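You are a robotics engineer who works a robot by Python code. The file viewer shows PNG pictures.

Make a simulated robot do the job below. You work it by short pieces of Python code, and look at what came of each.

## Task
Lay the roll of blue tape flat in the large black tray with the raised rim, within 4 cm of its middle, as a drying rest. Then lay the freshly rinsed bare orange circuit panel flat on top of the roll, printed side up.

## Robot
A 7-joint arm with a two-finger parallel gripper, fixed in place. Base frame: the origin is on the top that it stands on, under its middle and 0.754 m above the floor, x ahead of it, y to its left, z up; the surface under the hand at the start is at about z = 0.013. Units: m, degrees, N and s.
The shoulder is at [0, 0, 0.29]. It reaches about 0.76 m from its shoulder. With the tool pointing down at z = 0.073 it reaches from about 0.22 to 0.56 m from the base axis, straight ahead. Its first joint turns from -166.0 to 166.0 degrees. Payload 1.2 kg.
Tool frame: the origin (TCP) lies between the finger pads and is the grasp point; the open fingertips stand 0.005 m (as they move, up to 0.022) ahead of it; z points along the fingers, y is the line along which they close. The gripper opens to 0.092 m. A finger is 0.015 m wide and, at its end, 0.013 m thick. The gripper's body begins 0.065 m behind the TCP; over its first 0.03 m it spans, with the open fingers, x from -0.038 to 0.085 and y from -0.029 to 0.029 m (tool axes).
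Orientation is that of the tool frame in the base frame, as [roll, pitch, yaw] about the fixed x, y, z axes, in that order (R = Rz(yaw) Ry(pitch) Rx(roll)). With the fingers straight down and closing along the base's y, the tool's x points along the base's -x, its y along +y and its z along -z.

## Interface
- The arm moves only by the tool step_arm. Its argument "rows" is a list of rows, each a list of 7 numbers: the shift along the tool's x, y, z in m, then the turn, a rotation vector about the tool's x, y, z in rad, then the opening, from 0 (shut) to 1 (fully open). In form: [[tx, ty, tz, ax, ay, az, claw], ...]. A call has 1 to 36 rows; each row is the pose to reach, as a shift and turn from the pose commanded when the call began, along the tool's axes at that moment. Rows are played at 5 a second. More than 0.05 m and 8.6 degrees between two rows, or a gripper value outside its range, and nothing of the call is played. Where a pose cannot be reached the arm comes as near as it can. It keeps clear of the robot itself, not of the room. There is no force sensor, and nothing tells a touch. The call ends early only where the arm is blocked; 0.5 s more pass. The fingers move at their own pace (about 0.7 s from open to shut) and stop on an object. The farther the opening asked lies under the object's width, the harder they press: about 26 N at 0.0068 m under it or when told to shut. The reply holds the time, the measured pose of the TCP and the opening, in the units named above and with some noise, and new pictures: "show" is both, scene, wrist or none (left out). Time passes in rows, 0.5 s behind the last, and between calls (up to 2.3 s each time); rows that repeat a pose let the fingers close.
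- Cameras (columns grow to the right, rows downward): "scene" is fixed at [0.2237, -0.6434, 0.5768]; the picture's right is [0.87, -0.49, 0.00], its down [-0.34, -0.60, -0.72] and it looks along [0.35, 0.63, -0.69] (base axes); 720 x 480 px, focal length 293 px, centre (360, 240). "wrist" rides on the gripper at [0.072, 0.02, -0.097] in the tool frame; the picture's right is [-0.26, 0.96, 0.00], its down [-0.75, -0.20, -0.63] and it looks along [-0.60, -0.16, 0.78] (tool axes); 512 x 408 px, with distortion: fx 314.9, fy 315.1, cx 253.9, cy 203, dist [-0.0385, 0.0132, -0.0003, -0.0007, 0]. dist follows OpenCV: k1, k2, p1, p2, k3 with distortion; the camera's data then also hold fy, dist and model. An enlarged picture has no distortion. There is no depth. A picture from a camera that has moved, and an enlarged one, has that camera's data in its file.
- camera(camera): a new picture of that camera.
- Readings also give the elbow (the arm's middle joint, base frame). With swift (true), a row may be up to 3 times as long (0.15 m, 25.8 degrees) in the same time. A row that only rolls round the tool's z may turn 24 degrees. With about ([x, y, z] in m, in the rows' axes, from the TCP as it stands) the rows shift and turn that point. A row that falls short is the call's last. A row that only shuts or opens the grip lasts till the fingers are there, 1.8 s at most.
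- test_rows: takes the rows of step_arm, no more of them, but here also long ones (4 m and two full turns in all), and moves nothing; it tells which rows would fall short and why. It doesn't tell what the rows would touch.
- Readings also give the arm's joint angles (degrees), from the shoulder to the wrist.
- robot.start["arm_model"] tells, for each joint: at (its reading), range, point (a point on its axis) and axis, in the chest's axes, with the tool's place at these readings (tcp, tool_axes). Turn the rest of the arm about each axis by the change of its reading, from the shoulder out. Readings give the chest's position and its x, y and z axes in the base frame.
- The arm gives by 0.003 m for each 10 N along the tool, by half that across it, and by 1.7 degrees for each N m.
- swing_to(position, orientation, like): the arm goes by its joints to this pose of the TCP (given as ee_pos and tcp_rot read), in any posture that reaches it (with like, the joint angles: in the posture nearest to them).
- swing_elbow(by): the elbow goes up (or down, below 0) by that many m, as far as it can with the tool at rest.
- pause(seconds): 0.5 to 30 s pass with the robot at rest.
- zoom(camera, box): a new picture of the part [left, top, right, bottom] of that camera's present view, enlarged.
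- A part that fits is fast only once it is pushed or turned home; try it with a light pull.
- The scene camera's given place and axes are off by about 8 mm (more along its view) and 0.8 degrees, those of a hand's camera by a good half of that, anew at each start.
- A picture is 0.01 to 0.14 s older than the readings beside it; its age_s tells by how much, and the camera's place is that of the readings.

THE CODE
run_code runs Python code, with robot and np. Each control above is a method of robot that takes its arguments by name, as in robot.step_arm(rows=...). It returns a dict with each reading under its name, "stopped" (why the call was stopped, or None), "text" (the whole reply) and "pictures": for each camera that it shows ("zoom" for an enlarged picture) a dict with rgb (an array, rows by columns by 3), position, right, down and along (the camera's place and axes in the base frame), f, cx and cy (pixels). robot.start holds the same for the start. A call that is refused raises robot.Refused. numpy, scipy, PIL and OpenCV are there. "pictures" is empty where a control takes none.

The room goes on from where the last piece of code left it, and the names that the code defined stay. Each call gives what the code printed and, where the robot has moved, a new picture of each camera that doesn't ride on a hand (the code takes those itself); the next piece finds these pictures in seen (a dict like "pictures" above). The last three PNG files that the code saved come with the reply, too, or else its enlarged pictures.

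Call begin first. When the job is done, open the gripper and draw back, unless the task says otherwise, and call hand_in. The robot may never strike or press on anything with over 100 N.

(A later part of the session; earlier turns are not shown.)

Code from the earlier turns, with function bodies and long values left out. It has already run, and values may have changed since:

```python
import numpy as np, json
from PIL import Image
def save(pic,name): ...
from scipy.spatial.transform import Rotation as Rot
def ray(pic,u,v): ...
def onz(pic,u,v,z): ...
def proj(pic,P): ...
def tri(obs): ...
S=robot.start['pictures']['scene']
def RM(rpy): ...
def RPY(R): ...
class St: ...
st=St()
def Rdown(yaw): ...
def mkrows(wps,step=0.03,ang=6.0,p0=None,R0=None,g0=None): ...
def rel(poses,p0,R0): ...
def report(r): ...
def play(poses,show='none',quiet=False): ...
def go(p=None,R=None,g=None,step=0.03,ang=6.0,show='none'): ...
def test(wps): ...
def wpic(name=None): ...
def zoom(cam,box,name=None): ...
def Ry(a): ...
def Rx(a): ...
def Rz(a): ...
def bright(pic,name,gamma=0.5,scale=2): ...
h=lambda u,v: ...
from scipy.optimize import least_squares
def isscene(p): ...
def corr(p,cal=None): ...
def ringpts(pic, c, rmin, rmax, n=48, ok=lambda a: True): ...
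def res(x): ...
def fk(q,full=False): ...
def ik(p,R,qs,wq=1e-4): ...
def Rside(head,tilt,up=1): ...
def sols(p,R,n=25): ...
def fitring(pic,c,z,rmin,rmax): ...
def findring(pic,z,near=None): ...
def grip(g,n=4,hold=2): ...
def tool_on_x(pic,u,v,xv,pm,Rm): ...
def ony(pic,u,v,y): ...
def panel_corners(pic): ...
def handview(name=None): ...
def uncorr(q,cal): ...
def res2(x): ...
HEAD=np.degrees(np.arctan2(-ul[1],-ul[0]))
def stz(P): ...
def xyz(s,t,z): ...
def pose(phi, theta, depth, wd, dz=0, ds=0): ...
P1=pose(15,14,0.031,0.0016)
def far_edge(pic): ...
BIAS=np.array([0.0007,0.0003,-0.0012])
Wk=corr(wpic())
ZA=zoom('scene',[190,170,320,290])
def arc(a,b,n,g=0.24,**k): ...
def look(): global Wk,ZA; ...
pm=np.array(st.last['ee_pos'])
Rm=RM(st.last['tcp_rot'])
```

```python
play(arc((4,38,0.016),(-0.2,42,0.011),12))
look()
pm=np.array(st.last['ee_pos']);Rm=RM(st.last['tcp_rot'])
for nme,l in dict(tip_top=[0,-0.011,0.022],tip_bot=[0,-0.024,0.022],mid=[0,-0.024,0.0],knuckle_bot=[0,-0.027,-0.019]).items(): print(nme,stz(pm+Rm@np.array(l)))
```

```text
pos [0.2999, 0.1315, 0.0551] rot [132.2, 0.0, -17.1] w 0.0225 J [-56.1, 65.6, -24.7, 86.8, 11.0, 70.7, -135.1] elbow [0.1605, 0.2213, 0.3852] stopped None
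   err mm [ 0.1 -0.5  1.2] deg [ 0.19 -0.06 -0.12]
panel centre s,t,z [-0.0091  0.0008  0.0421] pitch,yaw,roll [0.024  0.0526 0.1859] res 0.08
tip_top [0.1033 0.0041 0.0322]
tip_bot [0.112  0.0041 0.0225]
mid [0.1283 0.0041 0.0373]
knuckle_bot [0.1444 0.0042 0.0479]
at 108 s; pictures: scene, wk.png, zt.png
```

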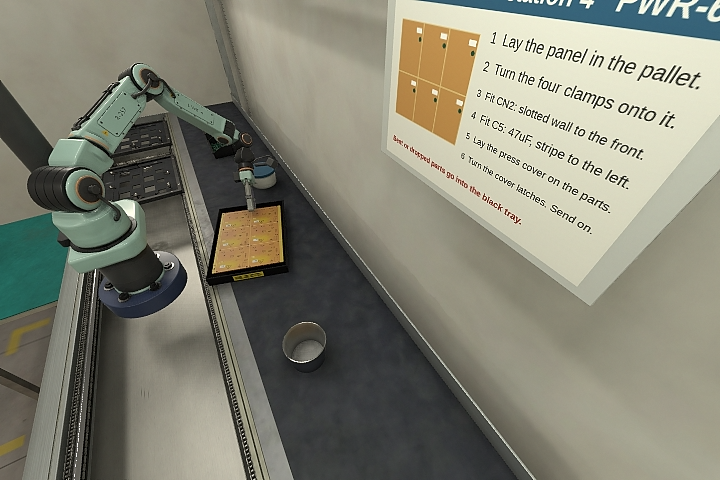

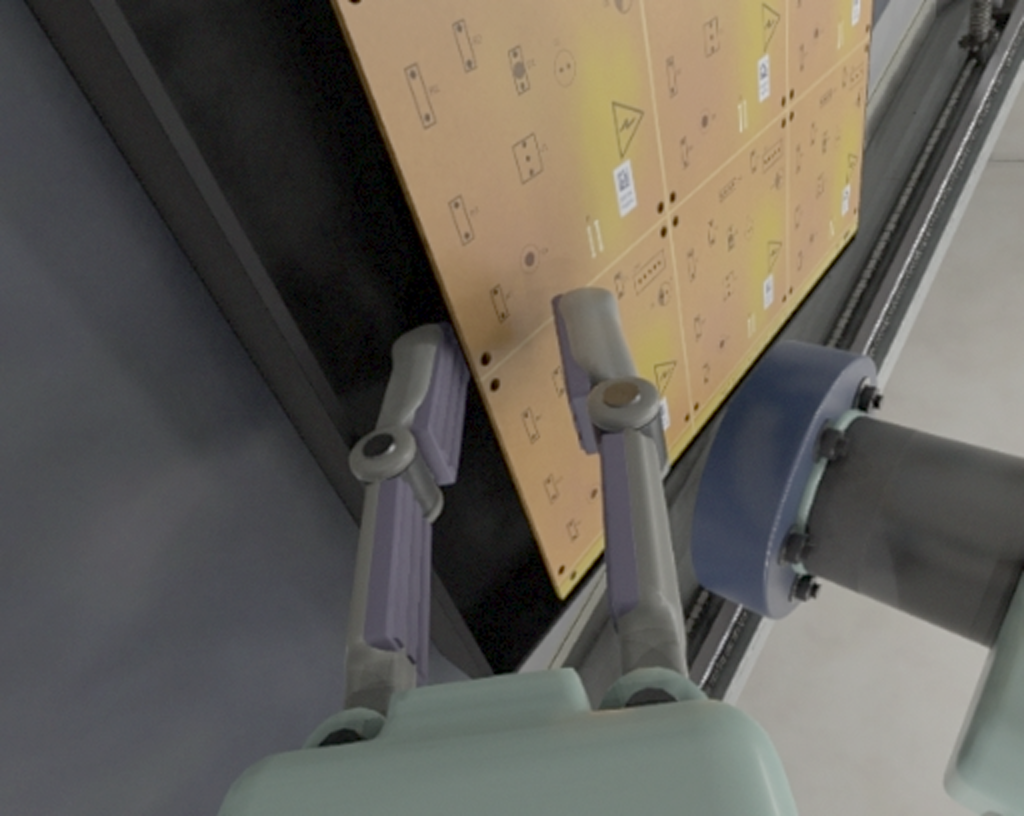

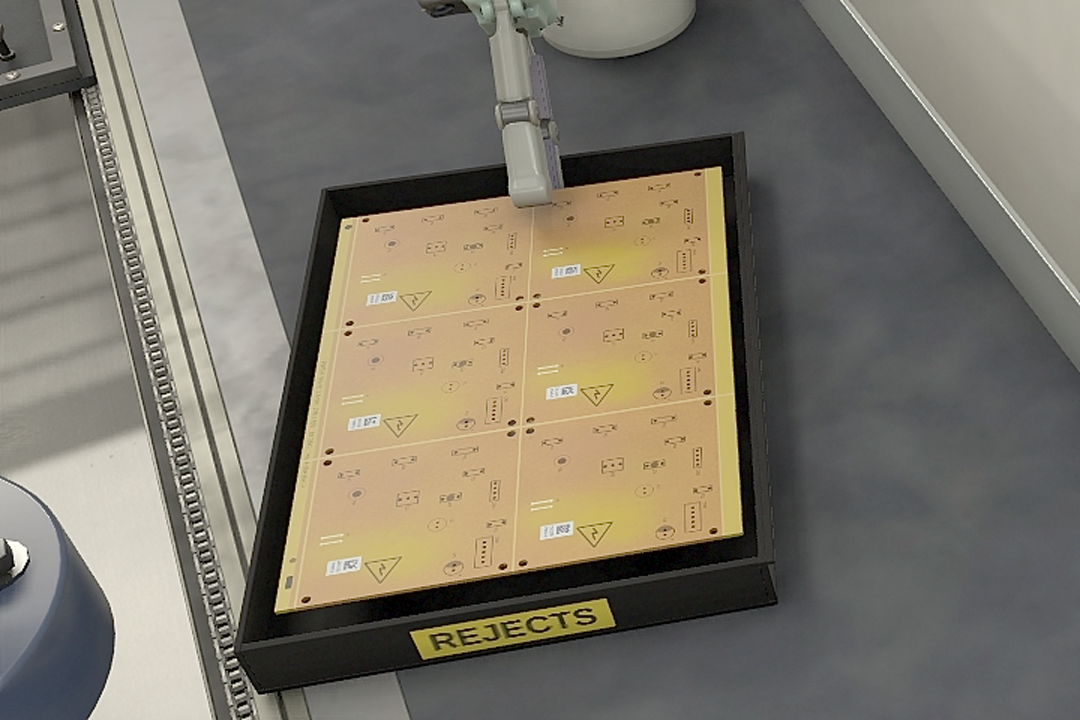

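```python
go(st.p-0.025*st.R[:,2],step=0.004)
go(st.p-0.02*st.R[:,2]+[0,0,0.04],step=0.012)
wps=[([0.29,0.14,0.20],Rside(HEAD,55),0.6),([0.28,0.12,0.24],Rside(HEAD,70),1.0)]
test(wps);play(mkrows(wps,step=0.02,ang=4))
robot.pause(seconds=4)
look()
S3=robot.camera(camera='scene')['pictures']['scene']
d=np.abs(S3['rgb'].astype(int)-S['rgb'].astype(int)).max(2)
Image.fromarray(np.clip(d*4,0,255).astype('uint8')).resize((1080,720)).save('diff.png')
```

```text
pos [0.3045, 0.1485, 0.0722] rot [132.2, 0.0, -17.0] w 0.0225 J [-57.3, 65.0, -25.8, 82.9, 10.9, 75.5, -135.6] elbow [0.1615, 0.2252, 0.3894] stopped None
   err mm [-0.7 -1.2  1.5] deg [ 0.19 -0.06 -0.02]
pos [0.3076, 0.1621, 0.1259] rot [132.2, 0.0, -17.0] w 0.0225 J [-60.7, 60.1, -31.1, 81.4, 9.7, 82.9, -138.2] elbow [0.1447, 0.2232, 0.4134] stopped None
   err mm [-2.  -1.8  1.9] deg [ 0.19 -0.06 -0.02]
every row is in reach
pos [0.2789, 0.119, 0.2412] rot [160.0, 0.0, -16.9] w 0.0916 J [-60.6, 20.2, -33.6, 108.8, 8.6, 68.1, -143.4] elbow [0.0757, 0.1031, 0.555] stopped None
   err mm [-1.1 -1.   1.2] deg [-0.    0.    0.08]
panel centre s,t,z [-0.0092  0.0009  0.0422] pitch,yaw,roll [0.0372 0.043  0.2088] res 0.05
at 117 s; pictures: scene, wk.png, zt.png, diff.png
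```

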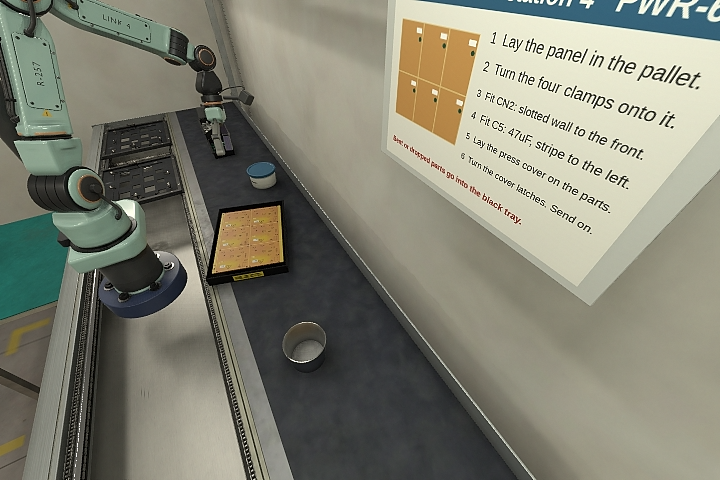

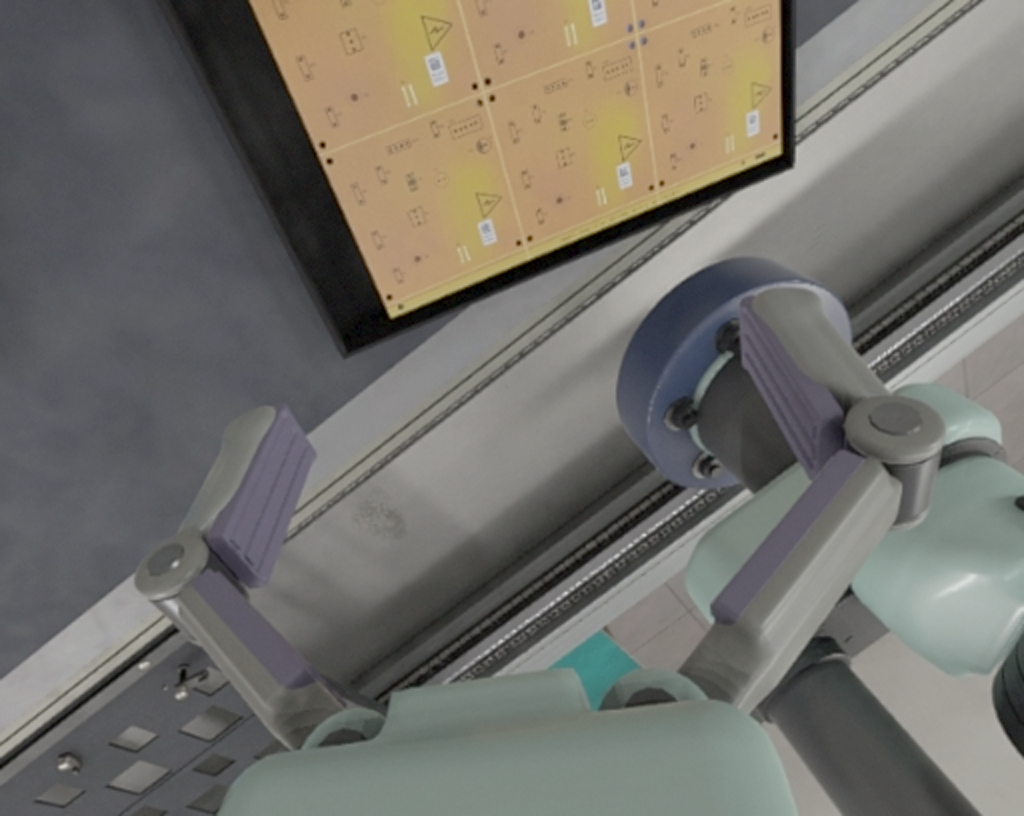

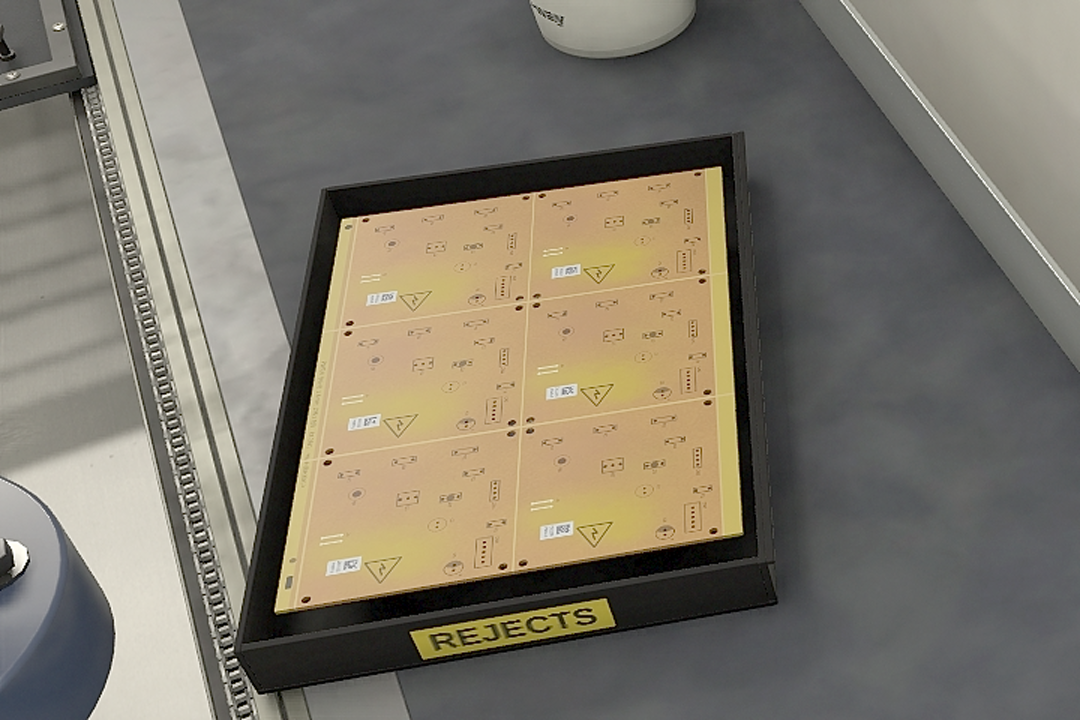

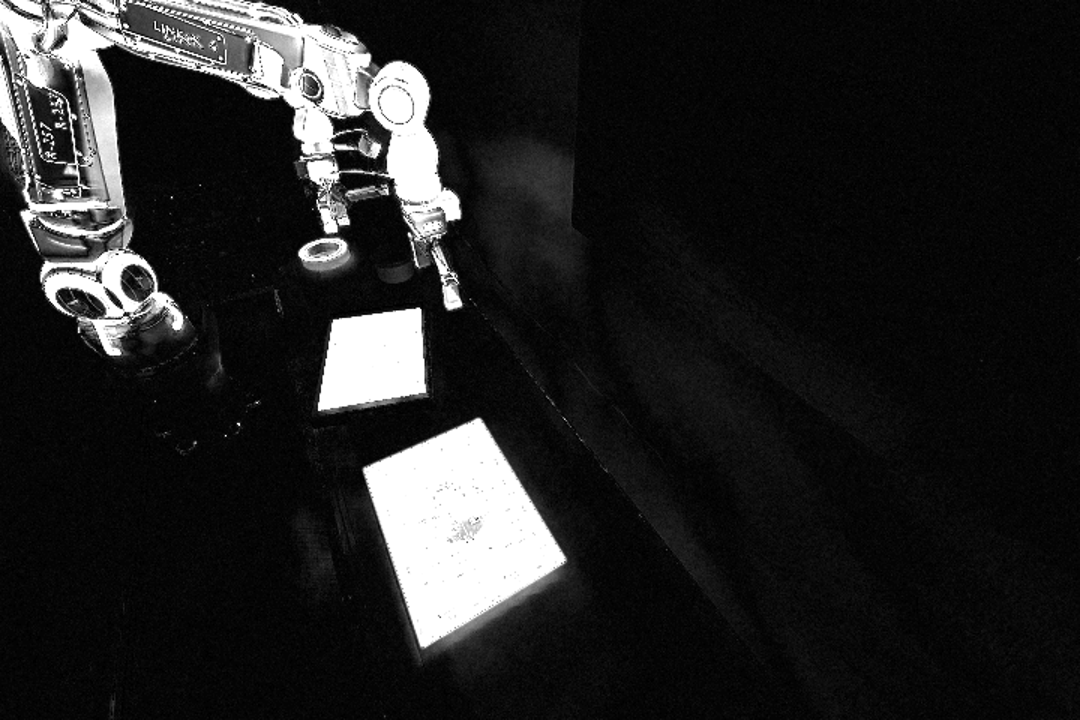

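Request:
hand_in()

```text
Handed in.
```

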